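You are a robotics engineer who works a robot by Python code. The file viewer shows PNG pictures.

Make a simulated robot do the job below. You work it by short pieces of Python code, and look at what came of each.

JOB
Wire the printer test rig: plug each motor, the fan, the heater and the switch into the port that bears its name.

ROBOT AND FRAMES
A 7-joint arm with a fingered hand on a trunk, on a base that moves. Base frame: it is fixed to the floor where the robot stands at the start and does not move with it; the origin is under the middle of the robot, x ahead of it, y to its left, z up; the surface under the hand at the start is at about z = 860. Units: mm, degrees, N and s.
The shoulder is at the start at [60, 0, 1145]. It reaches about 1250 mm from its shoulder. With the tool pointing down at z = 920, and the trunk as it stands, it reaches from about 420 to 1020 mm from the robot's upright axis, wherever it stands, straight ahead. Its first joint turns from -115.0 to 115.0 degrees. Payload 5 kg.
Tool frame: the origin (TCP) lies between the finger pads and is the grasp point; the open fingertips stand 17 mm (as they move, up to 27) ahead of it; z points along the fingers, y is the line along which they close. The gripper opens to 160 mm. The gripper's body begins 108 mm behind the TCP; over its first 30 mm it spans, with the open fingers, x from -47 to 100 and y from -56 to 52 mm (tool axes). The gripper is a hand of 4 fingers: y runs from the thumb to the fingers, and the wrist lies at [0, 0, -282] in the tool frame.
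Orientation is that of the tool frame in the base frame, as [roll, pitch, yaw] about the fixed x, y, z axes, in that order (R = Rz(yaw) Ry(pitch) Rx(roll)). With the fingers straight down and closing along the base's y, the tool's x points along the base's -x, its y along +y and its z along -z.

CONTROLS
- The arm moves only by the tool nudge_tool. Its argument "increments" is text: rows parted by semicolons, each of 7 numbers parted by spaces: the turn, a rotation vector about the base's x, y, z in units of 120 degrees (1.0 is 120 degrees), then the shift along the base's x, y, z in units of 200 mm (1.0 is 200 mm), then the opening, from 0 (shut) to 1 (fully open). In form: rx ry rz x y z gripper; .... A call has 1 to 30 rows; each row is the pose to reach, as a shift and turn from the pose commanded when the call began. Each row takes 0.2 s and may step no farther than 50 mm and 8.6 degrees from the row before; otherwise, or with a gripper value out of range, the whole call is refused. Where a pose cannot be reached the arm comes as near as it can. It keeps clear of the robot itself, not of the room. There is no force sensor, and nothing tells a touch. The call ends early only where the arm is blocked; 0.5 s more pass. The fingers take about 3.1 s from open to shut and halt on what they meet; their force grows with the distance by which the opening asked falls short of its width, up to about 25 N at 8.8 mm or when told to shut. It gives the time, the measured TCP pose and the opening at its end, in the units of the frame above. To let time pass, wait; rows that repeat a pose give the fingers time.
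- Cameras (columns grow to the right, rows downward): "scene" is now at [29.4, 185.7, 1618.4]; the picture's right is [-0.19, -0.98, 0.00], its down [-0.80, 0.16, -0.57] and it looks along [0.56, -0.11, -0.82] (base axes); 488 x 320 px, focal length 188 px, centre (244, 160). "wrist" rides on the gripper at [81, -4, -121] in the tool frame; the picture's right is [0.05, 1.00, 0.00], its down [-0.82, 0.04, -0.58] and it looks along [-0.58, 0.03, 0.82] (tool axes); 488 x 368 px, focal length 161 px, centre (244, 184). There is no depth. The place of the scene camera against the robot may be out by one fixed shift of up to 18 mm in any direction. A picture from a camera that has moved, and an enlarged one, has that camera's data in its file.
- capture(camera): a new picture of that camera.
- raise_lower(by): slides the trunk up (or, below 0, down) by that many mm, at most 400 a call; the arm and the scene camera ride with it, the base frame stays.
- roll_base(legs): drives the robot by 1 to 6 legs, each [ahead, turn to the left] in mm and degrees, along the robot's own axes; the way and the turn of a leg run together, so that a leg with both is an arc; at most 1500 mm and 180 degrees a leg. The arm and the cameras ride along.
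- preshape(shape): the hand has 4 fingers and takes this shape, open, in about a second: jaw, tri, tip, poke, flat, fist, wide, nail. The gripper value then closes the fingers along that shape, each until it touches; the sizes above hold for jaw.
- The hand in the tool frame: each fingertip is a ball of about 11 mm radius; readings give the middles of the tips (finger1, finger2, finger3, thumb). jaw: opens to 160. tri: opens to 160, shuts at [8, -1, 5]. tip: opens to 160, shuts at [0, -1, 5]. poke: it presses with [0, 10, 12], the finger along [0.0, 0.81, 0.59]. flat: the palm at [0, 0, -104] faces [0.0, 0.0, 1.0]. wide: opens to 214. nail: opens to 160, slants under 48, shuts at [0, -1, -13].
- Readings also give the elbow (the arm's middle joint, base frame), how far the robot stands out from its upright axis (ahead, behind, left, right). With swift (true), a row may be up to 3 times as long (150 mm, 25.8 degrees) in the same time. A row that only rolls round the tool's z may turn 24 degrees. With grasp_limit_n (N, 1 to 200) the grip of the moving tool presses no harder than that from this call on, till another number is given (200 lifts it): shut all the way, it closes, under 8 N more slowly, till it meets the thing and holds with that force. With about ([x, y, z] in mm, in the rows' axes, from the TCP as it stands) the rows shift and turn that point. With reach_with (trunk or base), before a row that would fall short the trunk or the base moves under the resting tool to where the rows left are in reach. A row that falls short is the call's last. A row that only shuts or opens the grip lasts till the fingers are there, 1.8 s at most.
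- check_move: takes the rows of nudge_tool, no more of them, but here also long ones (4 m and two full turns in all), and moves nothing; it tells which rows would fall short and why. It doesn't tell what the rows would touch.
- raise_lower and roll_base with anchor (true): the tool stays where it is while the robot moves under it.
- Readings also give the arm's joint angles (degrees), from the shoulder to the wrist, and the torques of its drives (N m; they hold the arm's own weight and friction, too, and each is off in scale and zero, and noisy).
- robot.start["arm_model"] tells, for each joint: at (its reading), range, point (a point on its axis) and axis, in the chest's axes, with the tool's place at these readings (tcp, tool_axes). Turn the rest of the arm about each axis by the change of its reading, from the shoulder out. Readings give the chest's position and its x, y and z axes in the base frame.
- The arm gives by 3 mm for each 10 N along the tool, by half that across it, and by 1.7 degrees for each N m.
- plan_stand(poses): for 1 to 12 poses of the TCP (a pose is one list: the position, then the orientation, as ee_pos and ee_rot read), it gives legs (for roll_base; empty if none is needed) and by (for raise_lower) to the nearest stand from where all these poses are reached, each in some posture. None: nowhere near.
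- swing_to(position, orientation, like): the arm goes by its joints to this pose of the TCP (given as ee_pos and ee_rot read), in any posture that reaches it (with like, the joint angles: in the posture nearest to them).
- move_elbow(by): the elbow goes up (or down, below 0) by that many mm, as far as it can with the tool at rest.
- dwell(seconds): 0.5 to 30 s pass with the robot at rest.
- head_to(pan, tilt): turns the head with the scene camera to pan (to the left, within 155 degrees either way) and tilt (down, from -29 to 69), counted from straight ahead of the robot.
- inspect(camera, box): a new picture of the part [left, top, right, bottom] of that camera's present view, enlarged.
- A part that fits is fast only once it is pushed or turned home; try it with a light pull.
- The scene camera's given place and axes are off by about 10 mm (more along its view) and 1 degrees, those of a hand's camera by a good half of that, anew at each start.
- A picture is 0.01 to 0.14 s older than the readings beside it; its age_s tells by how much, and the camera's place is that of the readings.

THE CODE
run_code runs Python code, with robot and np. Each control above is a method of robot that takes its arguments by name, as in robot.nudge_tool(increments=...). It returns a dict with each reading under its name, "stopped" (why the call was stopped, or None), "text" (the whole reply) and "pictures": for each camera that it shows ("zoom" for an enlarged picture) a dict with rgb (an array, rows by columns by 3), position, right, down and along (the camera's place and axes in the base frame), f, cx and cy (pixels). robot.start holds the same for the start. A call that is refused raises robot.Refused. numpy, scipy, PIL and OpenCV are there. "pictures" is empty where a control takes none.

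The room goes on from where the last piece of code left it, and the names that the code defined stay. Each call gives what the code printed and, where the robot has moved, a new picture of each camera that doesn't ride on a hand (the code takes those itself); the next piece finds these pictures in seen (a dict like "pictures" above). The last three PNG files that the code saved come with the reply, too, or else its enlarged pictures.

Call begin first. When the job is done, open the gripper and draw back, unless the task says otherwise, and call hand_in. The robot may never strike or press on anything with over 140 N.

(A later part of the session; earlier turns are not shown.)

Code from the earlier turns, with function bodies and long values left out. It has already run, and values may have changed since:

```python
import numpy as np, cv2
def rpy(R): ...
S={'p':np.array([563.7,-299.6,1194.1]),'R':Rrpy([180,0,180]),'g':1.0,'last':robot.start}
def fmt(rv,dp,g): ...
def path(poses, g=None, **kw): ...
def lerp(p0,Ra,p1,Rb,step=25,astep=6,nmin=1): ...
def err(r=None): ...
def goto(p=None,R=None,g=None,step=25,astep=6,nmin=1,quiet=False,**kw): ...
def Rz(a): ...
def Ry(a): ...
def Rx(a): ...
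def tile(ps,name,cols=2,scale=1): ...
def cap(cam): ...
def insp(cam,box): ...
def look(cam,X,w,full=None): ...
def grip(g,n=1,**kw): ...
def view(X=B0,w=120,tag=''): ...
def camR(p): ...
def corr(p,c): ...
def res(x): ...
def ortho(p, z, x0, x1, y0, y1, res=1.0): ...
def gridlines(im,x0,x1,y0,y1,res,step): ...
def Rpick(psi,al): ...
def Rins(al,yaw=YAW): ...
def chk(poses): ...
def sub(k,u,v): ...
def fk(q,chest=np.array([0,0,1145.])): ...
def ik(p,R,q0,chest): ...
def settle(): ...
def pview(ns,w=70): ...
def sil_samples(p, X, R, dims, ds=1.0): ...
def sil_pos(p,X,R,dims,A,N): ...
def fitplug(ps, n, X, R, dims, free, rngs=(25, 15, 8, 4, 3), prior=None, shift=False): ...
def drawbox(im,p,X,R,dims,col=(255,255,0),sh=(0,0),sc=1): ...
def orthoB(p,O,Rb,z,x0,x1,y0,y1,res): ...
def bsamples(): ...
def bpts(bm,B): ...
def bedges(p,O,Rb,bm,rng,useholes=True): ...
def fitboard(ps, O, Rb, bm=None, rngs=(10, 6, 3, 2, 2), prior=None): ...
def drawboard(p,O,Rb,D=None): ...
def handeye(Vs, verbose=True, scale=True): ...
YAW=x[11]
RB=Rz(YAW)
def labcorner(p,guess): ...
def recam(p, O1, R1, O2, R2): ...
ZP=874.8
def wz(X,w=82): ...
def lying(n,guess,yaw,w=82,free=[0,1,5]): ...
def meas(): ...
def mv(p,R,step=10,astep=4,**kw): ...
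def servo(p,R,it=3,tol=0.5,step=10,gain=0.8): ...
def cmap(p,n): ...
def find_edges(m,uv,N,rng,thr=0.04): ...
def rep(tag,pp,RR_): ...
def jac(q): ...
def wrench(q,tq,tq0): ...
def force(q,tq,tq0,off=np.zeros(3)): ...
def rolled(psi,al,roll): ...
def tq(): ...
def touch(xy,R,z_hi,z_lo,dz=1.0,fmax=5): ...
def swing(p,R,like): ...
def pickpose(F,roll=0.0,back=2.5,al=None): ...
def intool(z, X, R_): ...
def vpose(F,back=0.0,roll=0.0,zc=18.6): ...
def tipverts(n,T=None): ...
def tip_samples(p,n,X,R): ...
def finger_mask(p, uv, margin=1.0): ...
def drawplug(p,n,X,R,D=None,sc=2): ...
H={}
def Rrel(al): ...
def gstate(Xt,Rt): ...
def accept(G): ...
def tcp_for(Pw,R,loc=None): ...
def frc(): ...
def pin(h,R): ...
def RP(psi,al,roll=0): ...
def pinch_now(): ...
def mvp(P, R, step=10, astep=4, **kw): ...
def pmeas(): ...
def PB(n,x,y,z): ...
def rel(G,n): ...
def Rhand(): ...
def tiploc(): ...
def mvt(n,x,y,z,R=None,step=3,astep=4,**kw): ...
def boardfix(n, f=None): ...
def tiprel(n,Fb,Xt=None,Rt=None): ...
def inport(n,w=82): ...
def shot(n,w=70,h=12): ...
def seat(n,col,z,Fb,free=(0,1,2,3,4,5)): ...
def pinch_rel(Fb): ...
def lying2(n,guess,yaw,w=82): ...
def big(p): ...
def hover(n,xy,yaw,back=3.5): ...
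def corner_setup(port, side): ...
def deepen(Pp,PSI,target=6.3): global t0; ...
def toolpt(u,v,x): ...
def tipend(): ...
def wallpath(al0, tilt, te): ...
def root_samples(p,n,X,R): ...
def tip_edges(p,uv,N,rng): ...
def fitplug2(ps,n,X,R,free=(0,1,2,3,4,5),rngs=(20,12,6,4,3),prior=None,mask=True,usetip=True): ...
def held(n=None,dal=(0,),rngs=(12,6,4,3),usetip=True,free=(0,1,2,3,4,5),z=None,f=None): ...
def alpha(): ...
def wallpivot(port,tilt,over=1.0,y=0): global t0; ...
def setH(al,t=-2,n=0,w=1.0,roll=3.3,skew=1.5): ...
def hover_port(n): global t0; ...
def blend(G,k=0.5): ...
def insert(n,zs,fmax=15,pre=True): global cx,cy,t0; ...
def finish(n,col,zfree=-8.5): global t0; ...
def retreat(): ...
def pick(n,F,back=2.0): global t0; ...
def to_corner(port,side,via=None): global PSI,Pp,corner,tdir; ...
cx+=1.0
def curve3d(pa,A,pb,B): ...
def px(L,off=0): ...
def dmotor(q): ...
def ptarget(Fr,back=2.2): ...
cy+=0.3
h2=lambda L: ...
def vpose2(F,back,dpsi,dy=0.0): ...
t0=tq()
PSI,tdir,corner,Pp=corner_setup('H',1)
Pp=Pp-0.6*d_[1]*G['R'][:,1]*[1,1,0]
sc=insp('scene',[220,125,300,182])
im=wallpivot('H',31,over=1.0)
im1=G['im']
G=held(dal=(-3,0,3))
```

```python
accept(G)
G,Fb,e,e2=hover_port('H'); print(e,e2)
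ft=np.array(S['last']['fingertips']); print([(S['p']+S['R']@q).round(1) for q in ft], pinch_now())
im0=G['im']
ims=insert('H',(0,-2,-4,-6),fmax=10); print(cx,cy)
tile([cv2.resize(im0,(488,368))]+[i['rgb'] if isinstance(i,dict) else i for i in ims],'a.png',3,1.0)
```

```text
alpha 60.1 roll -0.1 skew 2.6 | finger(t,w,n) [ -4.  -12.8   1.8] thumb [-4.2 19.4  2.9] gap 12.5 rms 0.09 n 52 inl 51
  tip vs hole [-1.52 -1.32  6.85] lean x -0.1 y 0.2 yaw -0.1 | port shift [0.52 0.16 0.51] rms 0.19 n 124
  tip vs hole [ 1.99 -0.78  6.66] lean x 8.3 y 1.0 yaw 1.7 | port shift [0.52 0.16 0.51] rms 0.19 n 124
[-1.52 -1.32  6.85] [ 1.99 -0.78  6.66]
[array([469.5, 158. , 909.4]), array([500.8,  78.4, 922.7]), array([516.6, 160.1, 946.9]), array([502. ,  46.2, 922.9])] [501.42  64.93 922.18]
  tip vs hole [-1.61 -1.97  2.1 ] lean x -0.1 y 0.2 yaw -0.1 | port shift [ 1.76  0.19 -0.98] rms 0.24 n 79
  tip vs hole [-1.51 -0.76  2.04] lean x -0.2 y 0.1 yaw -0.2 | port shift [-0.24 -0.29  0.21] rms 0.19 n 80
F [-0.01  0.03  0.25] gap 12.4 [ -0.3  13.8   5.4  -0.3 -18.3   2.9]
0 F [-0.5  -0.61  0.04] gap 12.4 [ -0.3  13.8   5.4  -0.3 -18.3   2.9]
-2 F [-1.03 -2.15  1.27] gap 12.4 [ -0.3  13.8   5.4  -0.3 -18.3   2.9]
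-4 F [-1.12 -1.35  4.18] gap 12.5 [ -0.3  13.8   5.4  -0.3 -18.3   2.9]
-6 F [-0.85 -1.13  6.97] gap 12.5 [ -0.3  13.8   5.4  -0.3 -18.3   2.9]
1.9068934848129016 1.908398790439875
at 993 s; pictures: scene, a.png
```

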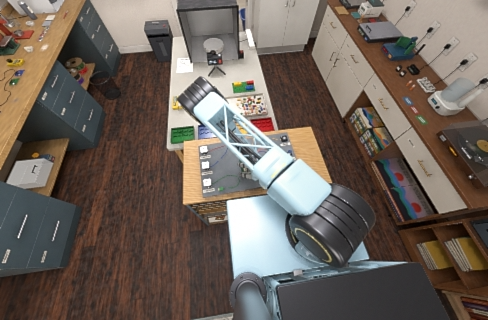

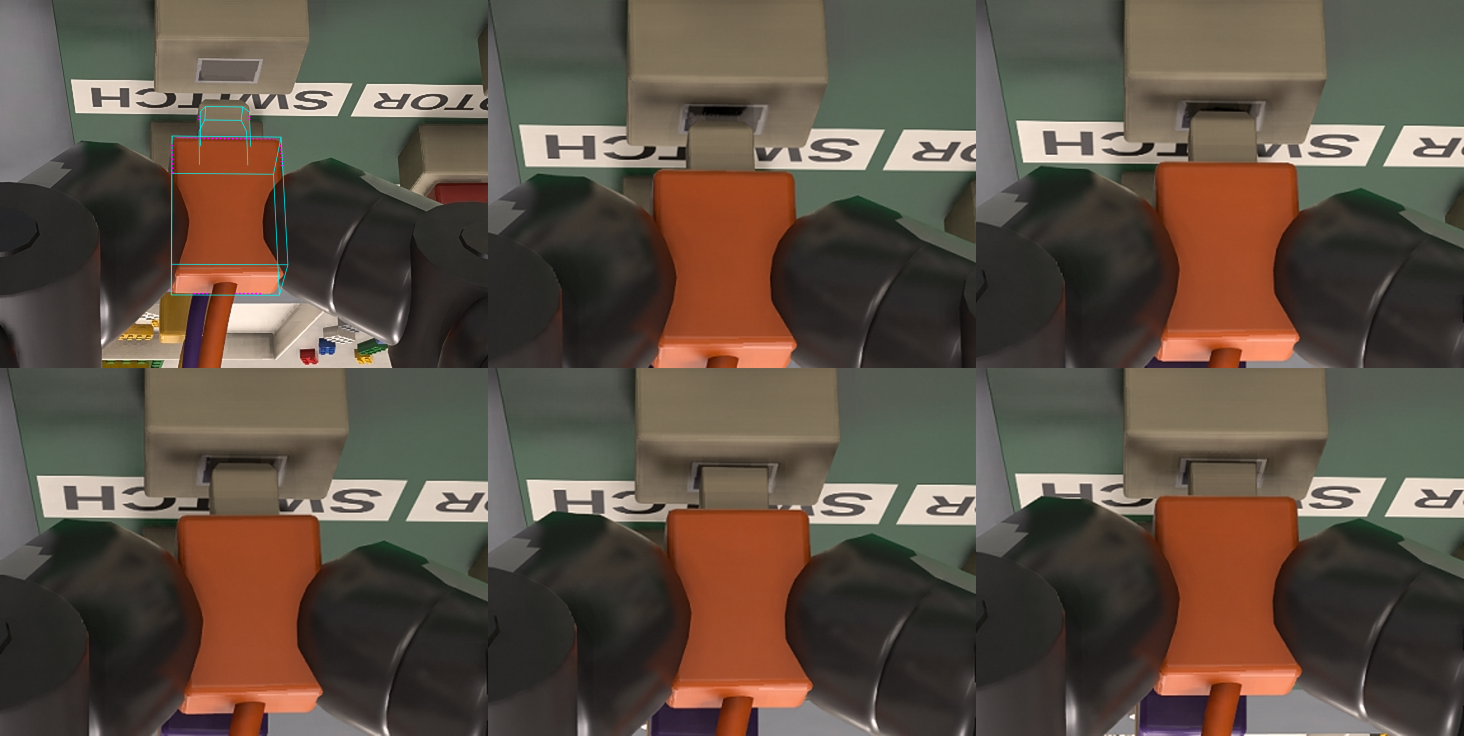

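```python
cx-=0.5; cy-=0.4
ims=insert('H',(-7.5,-9,-10.5,-12,-13.5),fmax=16,pre=False)
tile([i['rgb'] if isinstance(i,dict) else i for i in ims],'a.png',3,1.0)
ft=np.array(S['last']['fingertips']); print([(S['p']+S['R']@q).round(1) for q in ft], pmeas())
```

```text
-7.5 F [-0.55 -2.09  9.  ] gap 12.6 [  0.2  14.2   5.   -0.3 -18.3   2.9]
-9 F [-0.36 -1.59  9.69] gap 12.7 [  0.2  14.2   5.   -0.3 -18.3   2.9]
-10.5 F [-0.18 -1.04  7.76] gap 12.8 [  0.2  14.2   5.   -0.3 -18.3   2.9]
-12 F [-0.56 -0.68  9.58] gap 12.8 [  0.2  14.2   5.   -0.3 -18.3   2.9]
-13.5 F [-0.7  -0.49 12.74] gap 12.8 [  0.2  14.2   5.   -0.3 -18.3   2.9]
[array([470.8, 159.5, 888.9]), array([501.5,  80.3, 902.2]), array([518. , 161.7, 926.4]), array([503.3,  47.8, 902.4])] [500.09  65.07 905.58]
at 998 s; pictures: scene, a.png
```

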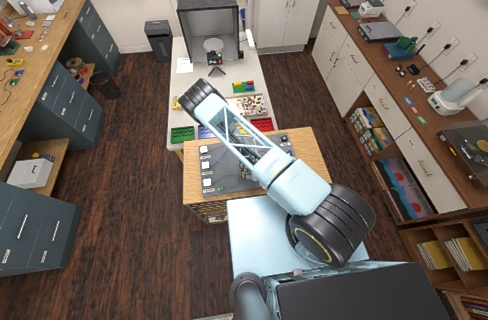

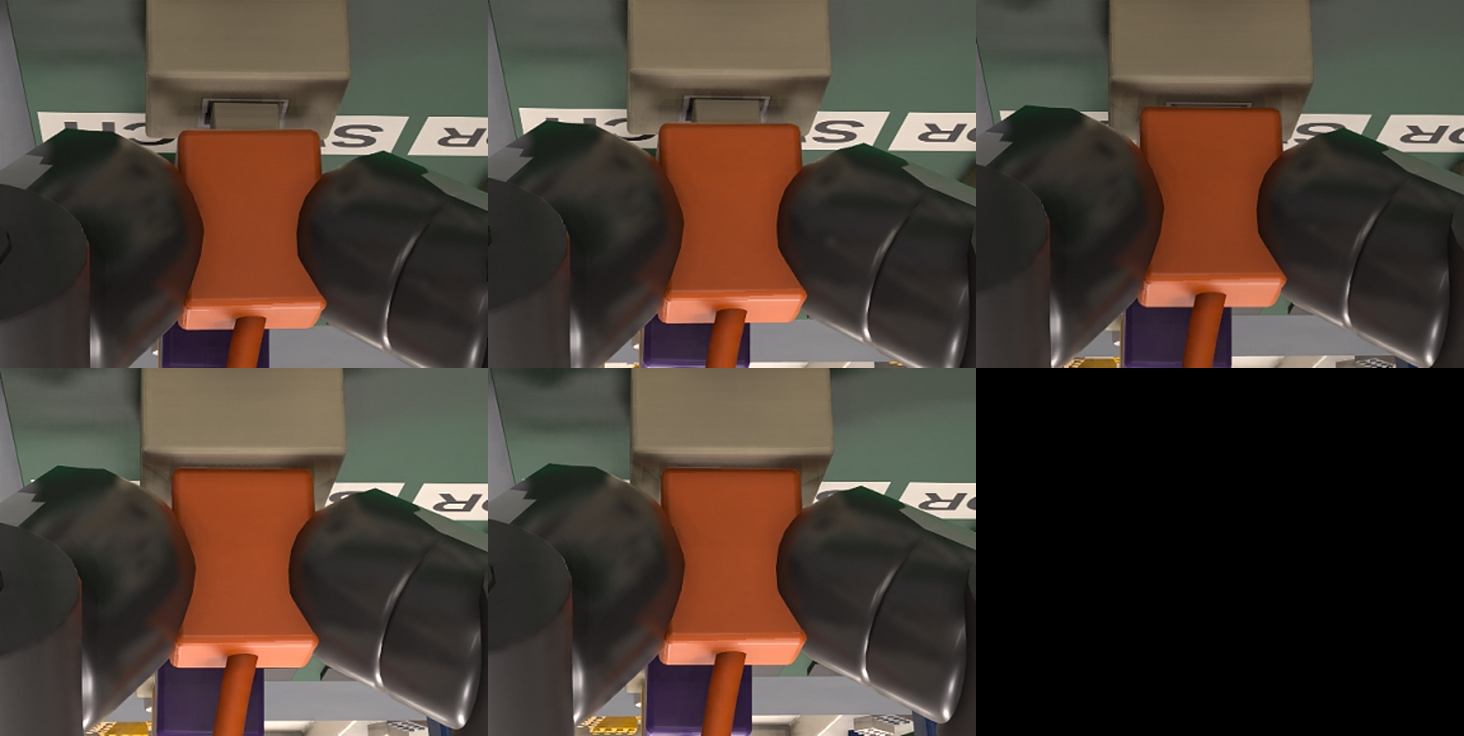

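```python
ims=finish('H','orange',zfree=-9)
tile(ims,'a.png',2,0.7)
```

```text
gap 33.8 [[30.3, 122.9, -13.2], [-0.1, 25.5, 6.1], [-30.6, 123.5, -14.9], [0.4, -28.9, 4.0]]
F [ 0.14  0.09 -0.21] gap 33.8 [ -0.1  25.5   6.1   0.4 -28.9   4. ]
H front face vs port top [ 0.04 -0.06 -0.01] lean x 1.2 y -0.1 yaw -0.9 rms 0.44 n 152
pinch [ 0.11 -0.4  15.4 ]
gap 16.4 [[29.3, 104.2, 0.2], [-0.5, 15.2, 4.6], [-30.0, 96.5, 4.0], [0.1, -19.0, 2.8]]
2 [ 2.39 -0.76  0.4 ] 16.1
4 [ 2.61 -0.58  4.96] 16.1
6 [ 3.69 -0.33 10.42] 16.3
7.5 [ 4.33 -1.66 16.44] 16.1
9 [ 4.65 -1.86 20.03] 16.5
10.5 [ 6.22 -0.19 24.49] 16.4
F [ 6.22 -0.08 24.43] gap 16.4 [ -0.5  15.2   4.6   0.  -17.4   2.4]
pull 0 [ 0.76  1.16 -5.13]
F [ 0.74  1.31 -5.29] gap 15.8 [ -0.5  15.2   4.6   0.  -17.8   3.1]
gap 35.0 [[29.9, 124.8, -15.4], [0.0, 27.8, 6.3], [-30.0, 125.0, -15.1], [0.4, -30.3, 3.6]]
F [-0.12  0.07  0.26] gap 35.0 [  0.   27.8   6.3   0.4 -30.3   3.6]
H front face vs port top [-0.11 -0.06  0.3 ] lean x 4.1 y -0.3 yaw -1.2 rms 0.49 n 160
at 1020 s; pictures: scene, a.png
```

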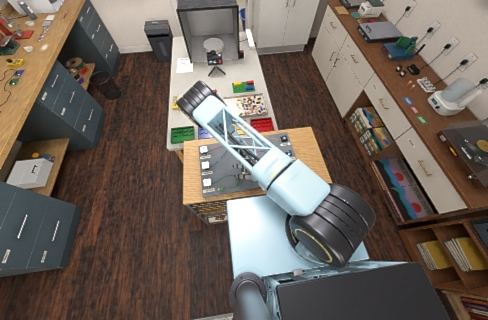

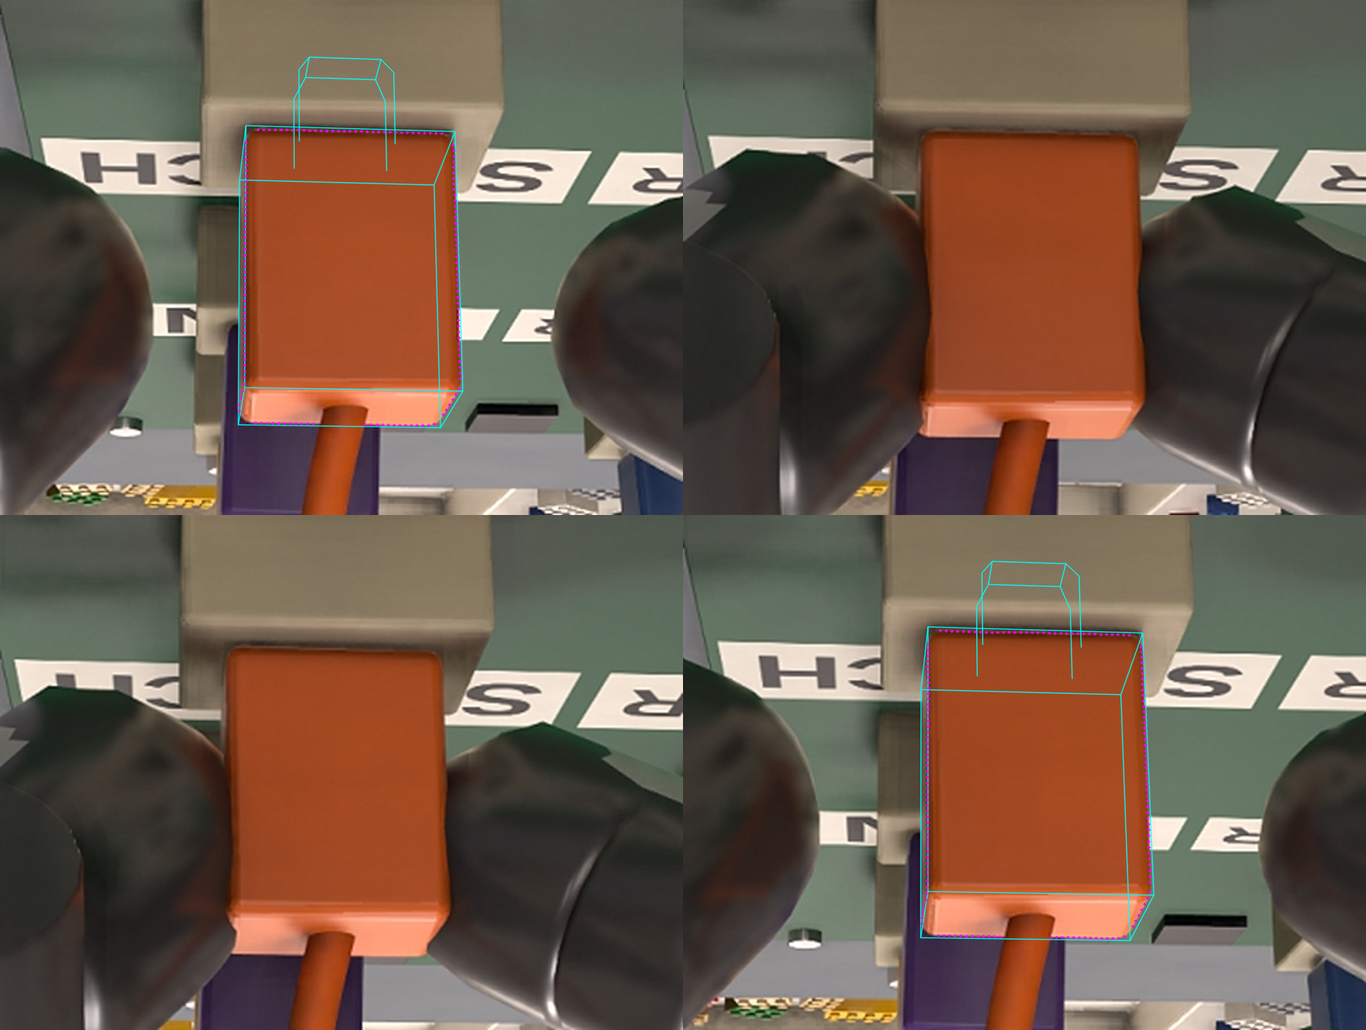

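```python
def repress(n,col,dx0=0.8,ff=0.35,fmax=15):
    global t0
    Rg=RP(YAW,-40); Fb=boardfix(n); pr_=pinch_rel(Fb); P1=pinch_now()+RB@(np.array([dx0,0,15.5])-pr_)
    mvp(P1,Rg,step=2); settle(); t0=tq()
    grip(0.03,2,grasp_limit_n=20)
    for dz in (2,4,5.5,7,8.5):
        mvp(P1+RB@[ff*dz,0,-dz],Rg,step=1.5); settle(); Fz=frc(); print(dz,Fz,S['last']['finger_gap'])
        if Fz[2]>fmax: break
    mvp(P1+RB@[ff*3.5,0,-3.5],Rg,step=1.5); settle(); print(frc())
    grip(0.22,2); z=shot(n,h=9,w=60); Fb=boardfix(n); G=seat(n,col,z,Fb); return G
G=repress('H','orange'); tile([G['im']],'a.png',1,0.8)
```

```text
gap 14.9 [[29.8, 106.7, -0.6], [0.5, 15.8, 5.7], [-30.1, 108.0, -1.4], [-0.5, -19.1, 3.7]]
2 [ 1.5  -0.77  5.  ] 15.0
4 [ 1.04 -0.24  9.89] 15.2
5.5 [-0.2  -0.21 12.67] 15.4
7 [ 0.35  0.52 18.56] 15.7
[ 1.2  -0.43  9.66]
gap 35.4 [[30.5, 124.3, -14.3], [0.0, 26.3, 5.9], [-30.1, 124.0, -14.2], [0.4, -30.9, 4.0]]
F [ 0.07  0.05 -0.08] gap 35.4 [  0.   26.3   5.9   0.4 -30.9   4. ]
H front face vs port top [ 0.02 -0.06  0.02] lean x 1.7 y -0.3 yaw -1.2 rms 0.45 n 162
at 1031 s; pictures: scene, a.png
```

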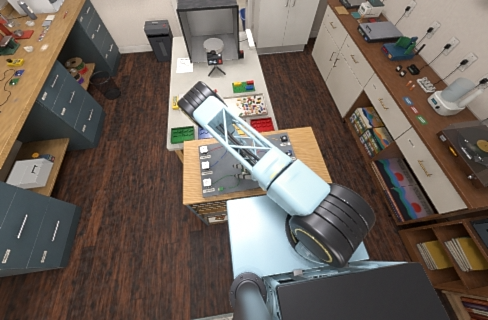

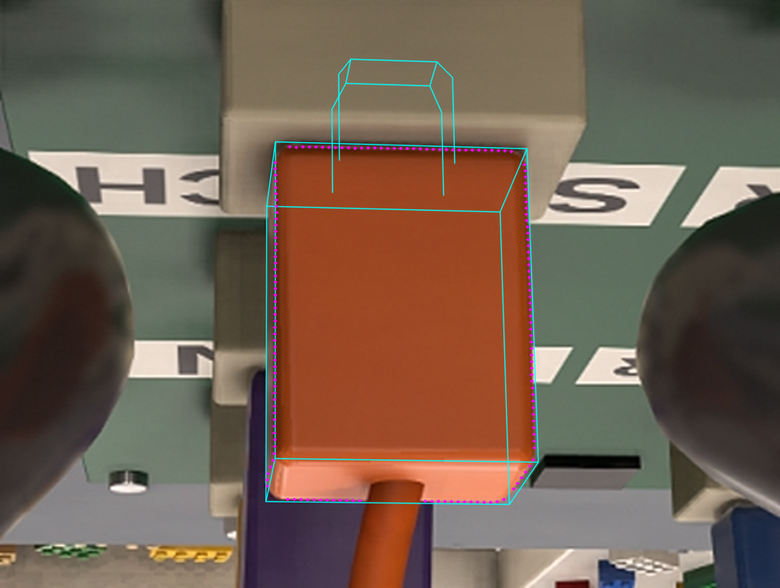

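```python
fs=retreat(); mvp(pinch_now()+RB@[-10,10,65],RP(YAW,-5)); settle(); print(pinch_now())
grip(0.19,2)
mvp((420,230,1030),RP(YAW-45,0),step=15,astep=6); mvp((410,270,1020),RP(YAW-90,0),step=15,astep=6); settle()
f=cap('wrist'); sc=insp('scene',[190,135,280,202])
F=lying2('green',np.array([396,289,ZP+5.78]),92.6)
tile([fs[0]['rgb'],fs[1]['rgb']],'a.png',2,1.5); tile([cv2.resize(f['rgb'],(976,736)),F['im']],'b.png',2,0.75); tile([sc['rgb']],'c.png',1,2)
```

```text
[ 432.49   72.2  1017.12]
gap 29.2 [[29.4, 125.7, -15.3], [0.1, 25.3, 6.4], [-29.6, 123.1, -13.7], [0.0, -28.5, 3.2]]
green [397.56 285.43 880.58] yaw 92.5 rms 0.23 n 96 in tool [ 16.69 -18.45 143.05]
at 1044 s; pictures: scene, a.png, b.png, c.png
```

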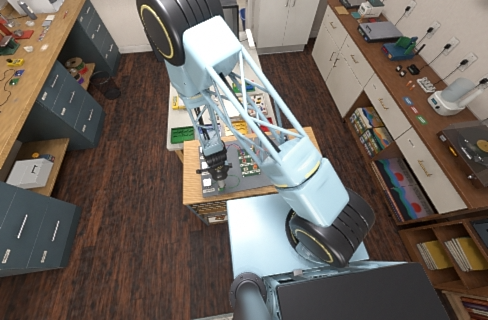

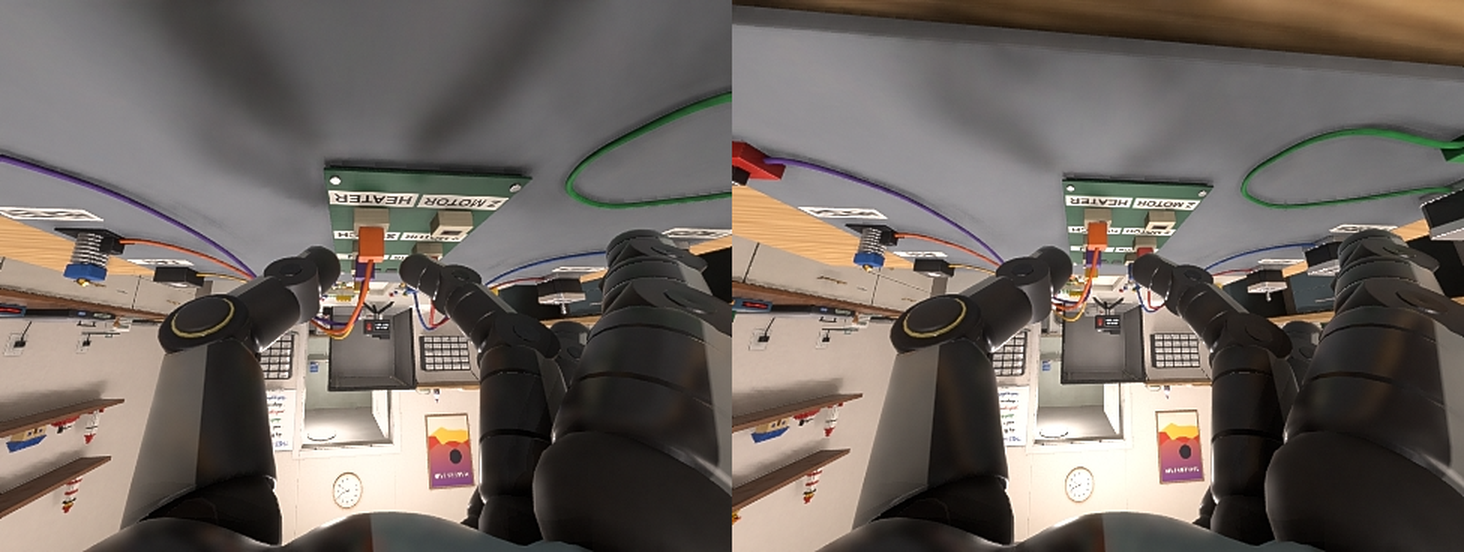

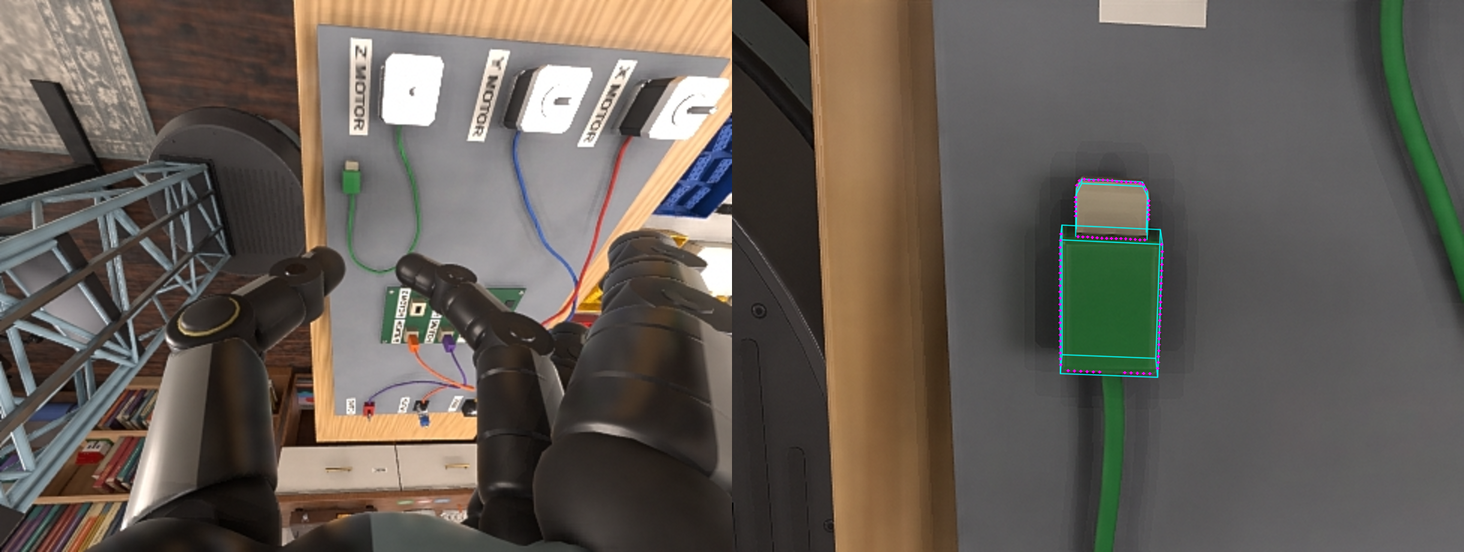

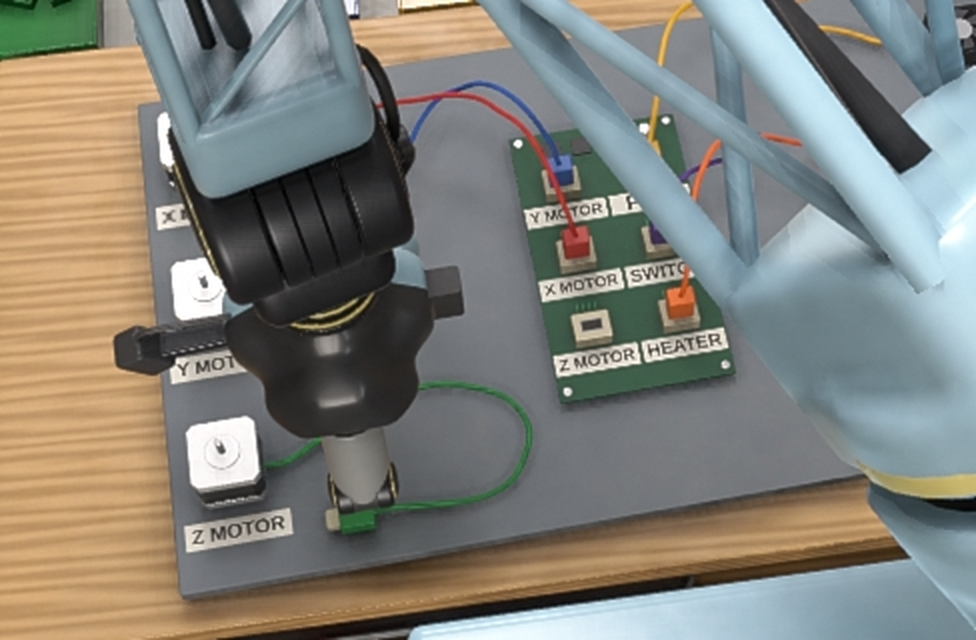

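```python
F=hover('green',(397.6,285.4),92.5,2.0)
tile([F['im'],cv2.resize(F['f']['rgb'],(976,736))],'a.png',2,0.75)
```

```text
green [397.46 284.19 880.58] yaw 92.4 rms 0.79 n 135 in tool [ 3.25  1.06 50.02]
at 1047 s; pictures: scene, a.png
```

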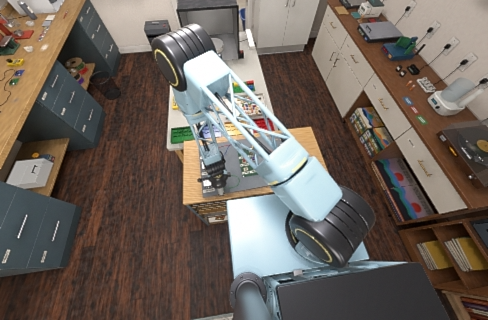

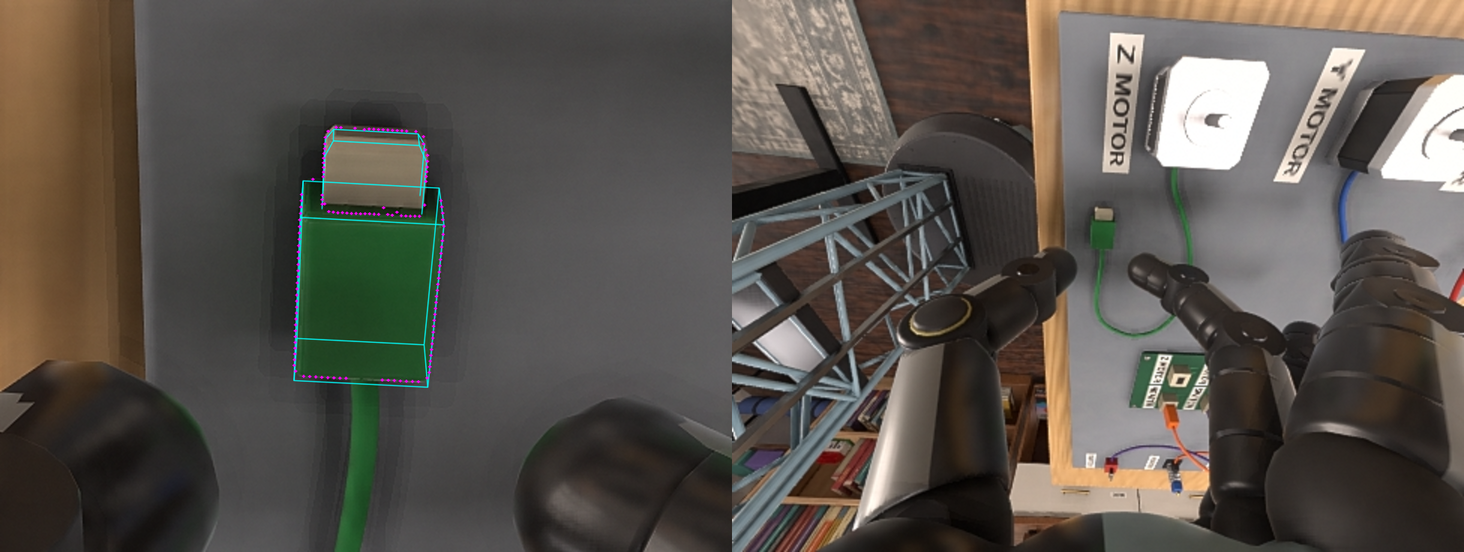

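```python
p,R=vpose(F,2.0); mv(p+[0,0,9],R,step=8)
F=lying2('green',F['X'],F['yaw']); z=F['z']
F4=fitplug2([z],'green',F['X'],F['R'],rngs=(12,8,4,3),prior=lambda X2,R2:np.array([0.3*(X2[2]-F['X'][2])]))
print(F4['X'],rpy(F4['R']),F4['rms'],F4['inl'],F4['n'],intool(z,F4['X'],F4['R'])[0])
m=cmap(z,'green')
tile([F['im'],drawplug(z,'green',F4['X'],F4['R'],F4['D'][0])],'a.png',2,0.75); tile([z['rgb']],'b.png',1,2)
```

```text
green [397.3  285.38 880.58] yaw 92.5 rms 0.62 n 161 in tool [ 5.25  2.06 23.68]
[397.22 285.69 881.11] [ 0.85  1.1  92.24] 0.24852115860658167 160 168 [ 5.56  1.99 23.15]
at 1049 s; pictures: scene, a.png, b.png
```

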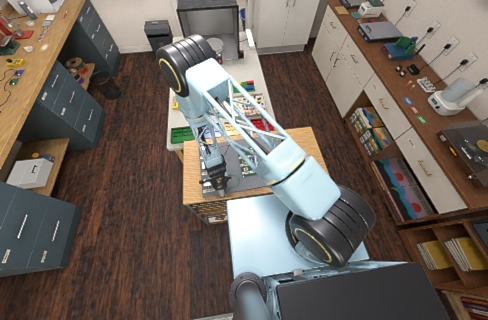

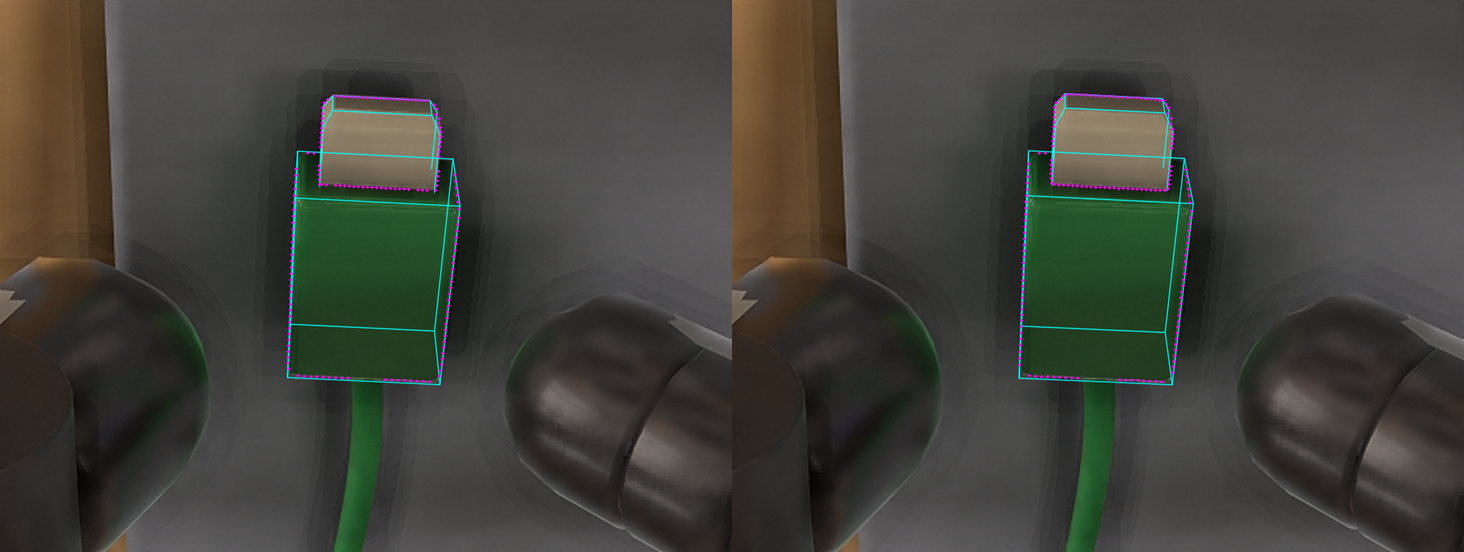

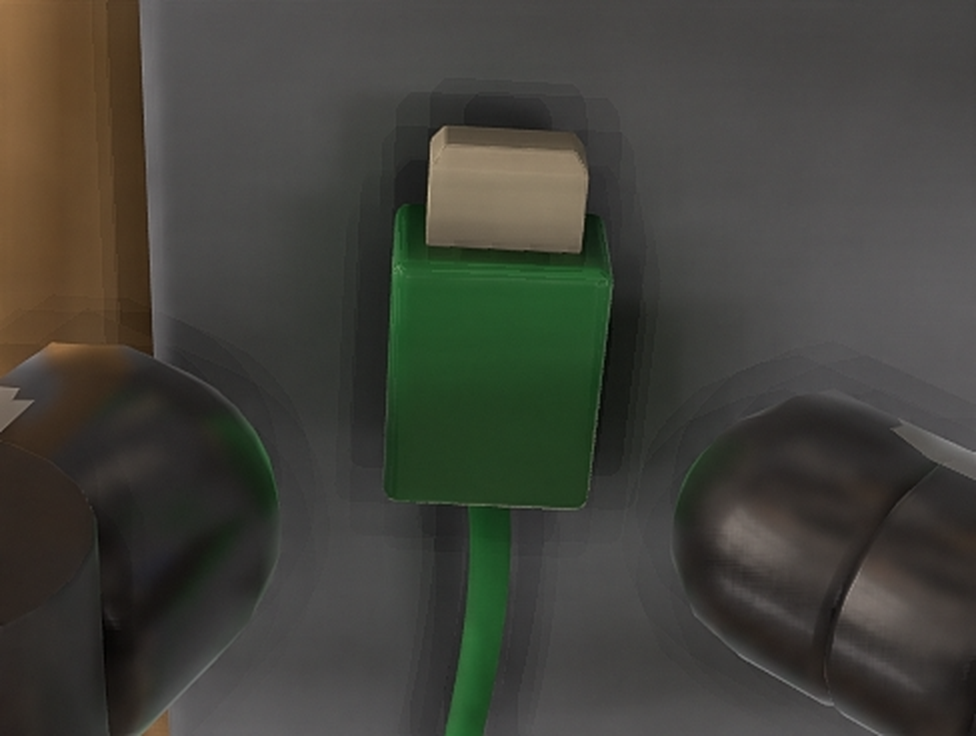

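```python
Xt=intool(z,F4['X'],F4['R'])[0]
p=p+R@[(Xt[0]-2.2)*0.95,(Xt[1]-0.3)*0.85,0]; R=Rz(-2)@R
mv(p+[0,0,9],R); mv(p+[0,0,4],R); grip(0.15,2); settle(); t0=tq()
for dz in np.arange(2.4,-3.5,-0.6):
    mv(p+[0,0,dz],R); Fz=frc()
    if Fz[2]>2.8: break
print('touch',round(dz,1),meas()[0]-p,Fz)
H['n']='green'; setH(0,-2.2,8.3,0,0,2); G0=held(); print(G0['X'],rpy(G0['R']))
tile([G0['im'],cv2.resize(G0['f']['rgb'],(976,736))],'a.png',2,0.75)
```

```text
gap 23.8 [[29.9, 121.6, -13.2], [-0.6, 21.8, 5.1], [-29.6, 125.2, -15.9], [0.1, -23.7, 3.6]]
touch -0.6 [-0.64 -2.03 -0.2 ] [-0.07 -0.6   4.92]
alpha 0.5 roll -0.1 skew 1.9 | finger(t,w,n) [ -2.1 -21.4   7.2] thumb [-0.7 24.1  9.3] gap 24.3 rms 0.43 n 171 inl 161
[397.29 285.62 880.76] [ 0.03  0.69 92.31]
at 1054 s; pictures: scene, a.png
```

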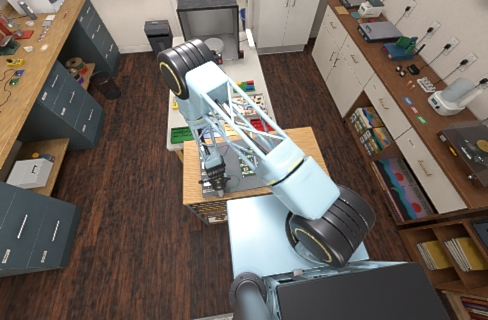

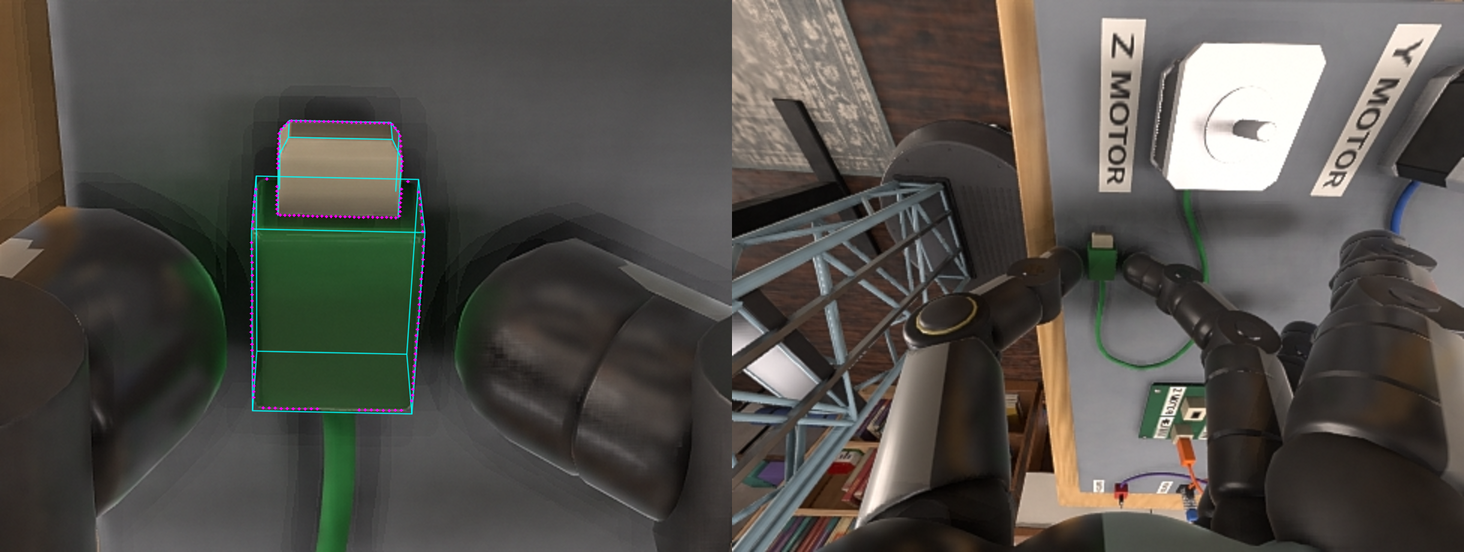

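```python
accept(G0); grip(0.0,1,grasp_limit_n=5)
mv(p+[0,0,22],R,step=6); settle(); print(S['last']['fingertips'])
G=held()
tile([G['im'],cv2.resize(G['f']['rgb'],(976,736))],'a.png',2,0.75)
```

```text
gap 14.0 [[28.9, 124.9, -14.8], [0.1, 17.7, 7.2], [-29.6, 125.2, -15.9], [-0.5, -21.0, 4.2]]
[[29.6, 100.3, 1.7], [0.0, 15.5, 5.6], [-29.6, 101.0, 2.0], [0.2, -19.5, 4.0]]
alpha 0.2 roll -0.9 skew 1.3 | finger(t,w,n) [ -1.6 -15.4   7.2] thumb [-0.8 19.6  9.8] gap 12.8 rms 0.35 n 120 inl 115
at 1057 s; pictures: scene, a.png
```

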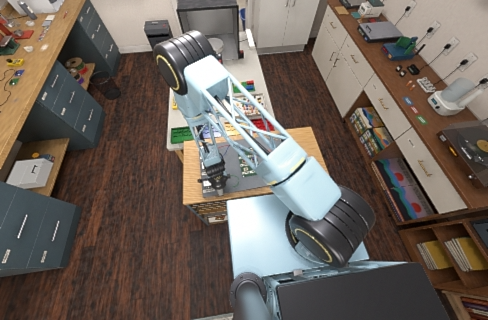

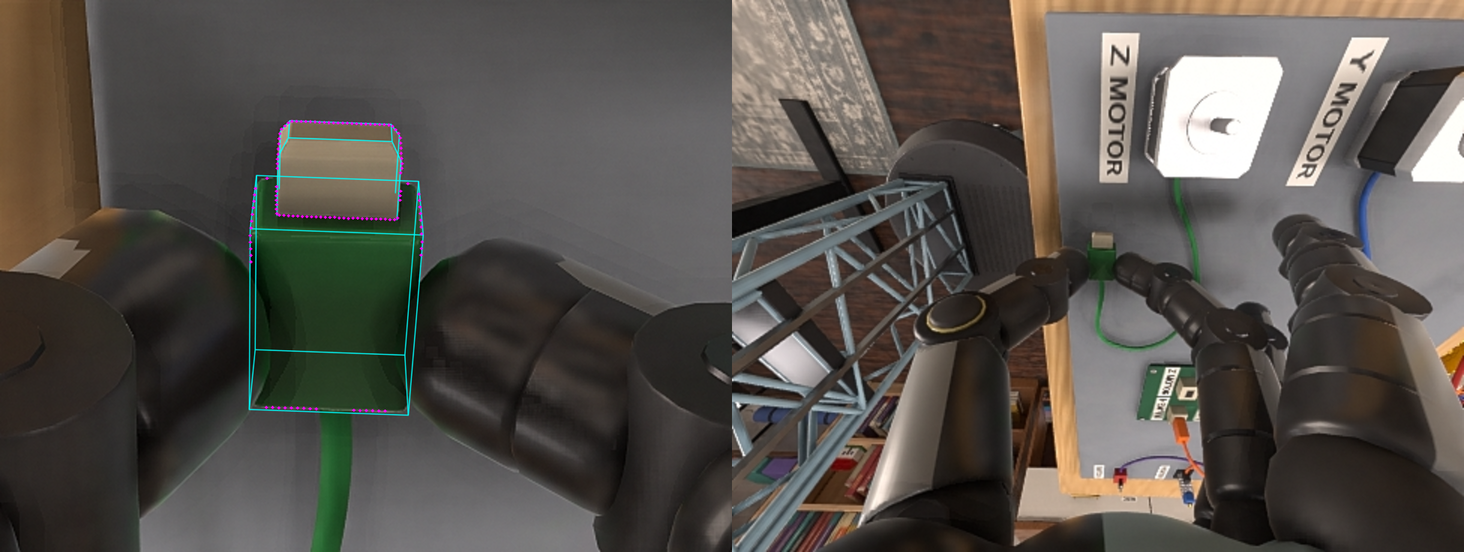

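```python
accept(G); ims=[]; sc=[]
PSI,tdir,corner,Pp=corner_setup('Z',-1); print(PSI,Pp)
for P_,psi in [((412,245,922),-58),((435,200,925),-18),((462,160,927),20),(Pp+[0,0,34],PSI)]:
    mvp(P_,RP(psi,0),step=8,astep=3); settle(); f=cap('wrist'); ims.append(f['rgb']); print(S['last']['finger_gap'])
    if S['last']['finger_gap']<6: print('LOST'); break
sc=insp('scene',[195,135,285,200])
G=held()
tile(ims,'a.png',2,1.5); tile([G['im']],'b.png',1,0.7); tile([sc['rgb']],'c.png',1,2)
```

```text
47.57377803196297 [493.73 113.66 892.96]
12.8
12.8
12.8
12.8
alpha -0.0 roll -1.2 skew 1.4 | finger(t,w,n) [ -1.4 -15.3   7.5] thumb [-0.6 19.7 10.3] gap 12.8 rms 0.37 n 87 inl 77
at 1070 s; pictures: scene, a.png, b.png, c.png
```

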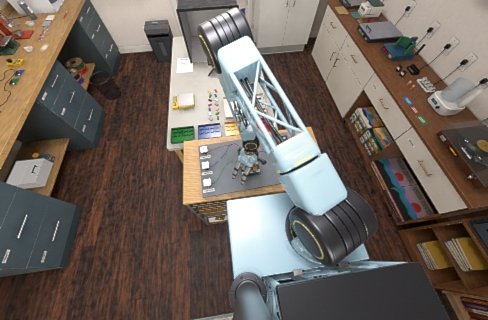

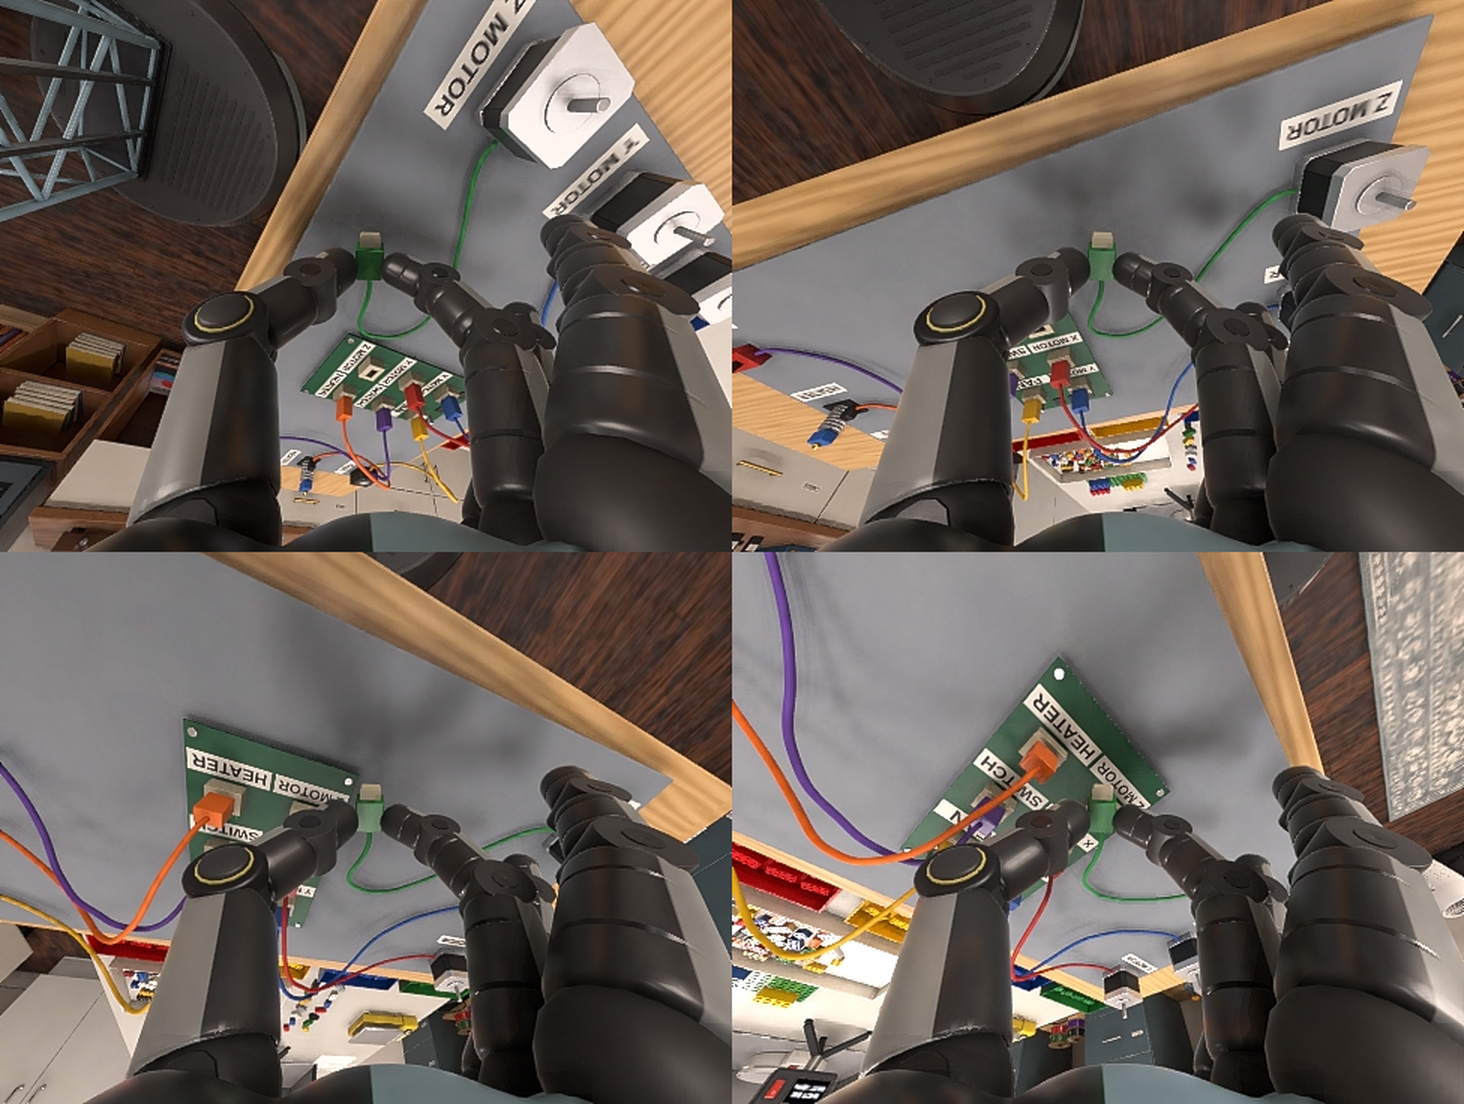

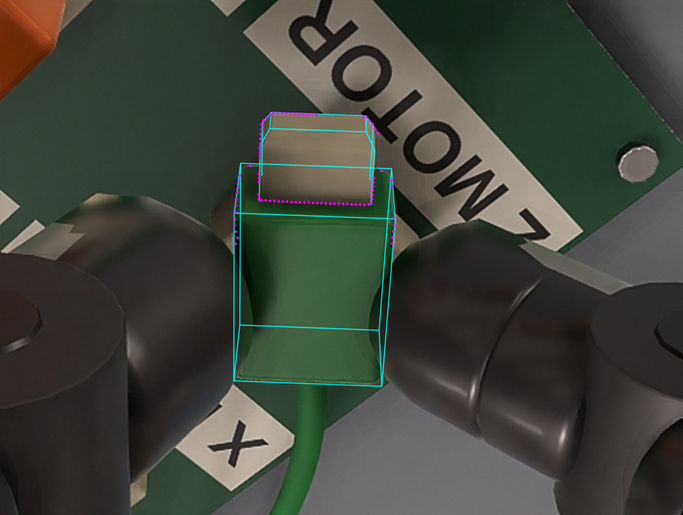

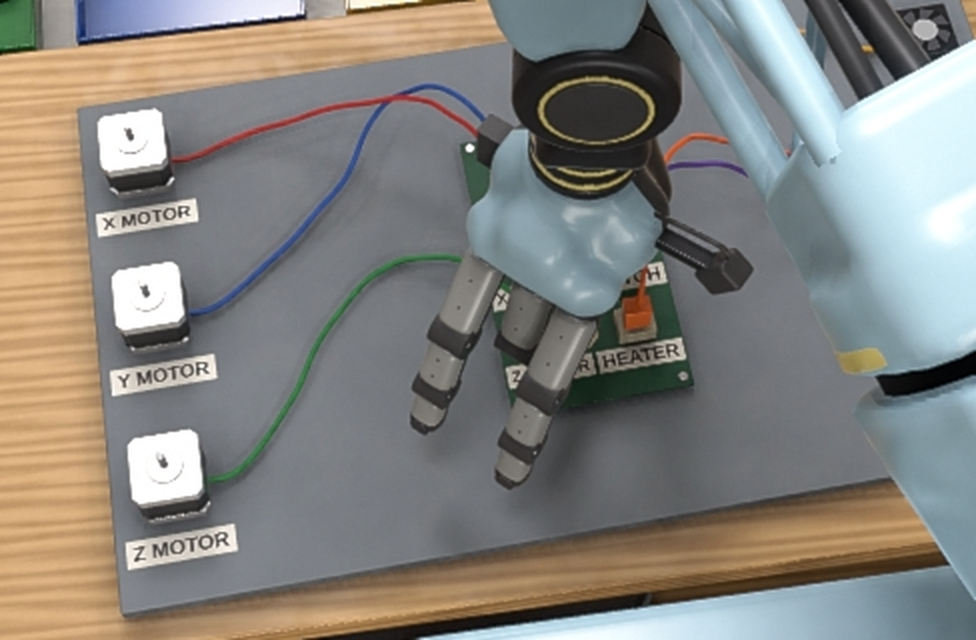

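```python
mvp(Pp+[0,0,21],RP(PSI,0),step=5); settle(); G=held(); d_=G['R'].T@(G['X']-corner); print(d_,rpy(G['R'])); im0=G['im']
Pp=Pp-0.6*np.clip(d_[1],-2,2)*G['R'][:,1]*[1,1,0]
setH(0,-1.3,0.5,0,3.3,0.5); G=deepen(Pp,PSI,target=6.3)
tile([im0,G['im']],'a.png',2,0.75); tile([G['f']['rgb']],'b.png',1,2)
```

```text
alpha 0.3 roll -0.8 skew 1.2 | finger(t,w,n) [ -1.7 -15.3   7. ] thumb [-1.  19.7  9.5] gap 12.8 rms 0.30 n 88 inl 85
[-1.3   0.23 12.4 ] [  -3.95    0.54 -131.44]
[[15.   14.   13.   12.   11.   10.    9.    8.    7.    6.    5.    4.    3.  ]
 [17.46 14.56 13.06 13.16 11.56 11.26 12.06 11.26 11.16  9.66  8.36  6.06  4.56]
 [ 0.22 -0.4  -1.74  0.13  2.47  5.69  6.3   4.57  5.19  5.23  6.    5.17  5.36]
 [12.8  12.8  12.9  12.9  13.4  13.6  13.8  14.   14.   15.1  15.2  15.2  15.2 ]]
alpha 1.5 roll 3.4 skew 0.7 | finger(t,w,n) [ -1.6 -15.   -0.2] thumb [-1.2 20.8 -0.3] gap 15.2 rms 0.25 n 96 inl 80
at 1079 s; pictures: scene, a.png, b.png
```

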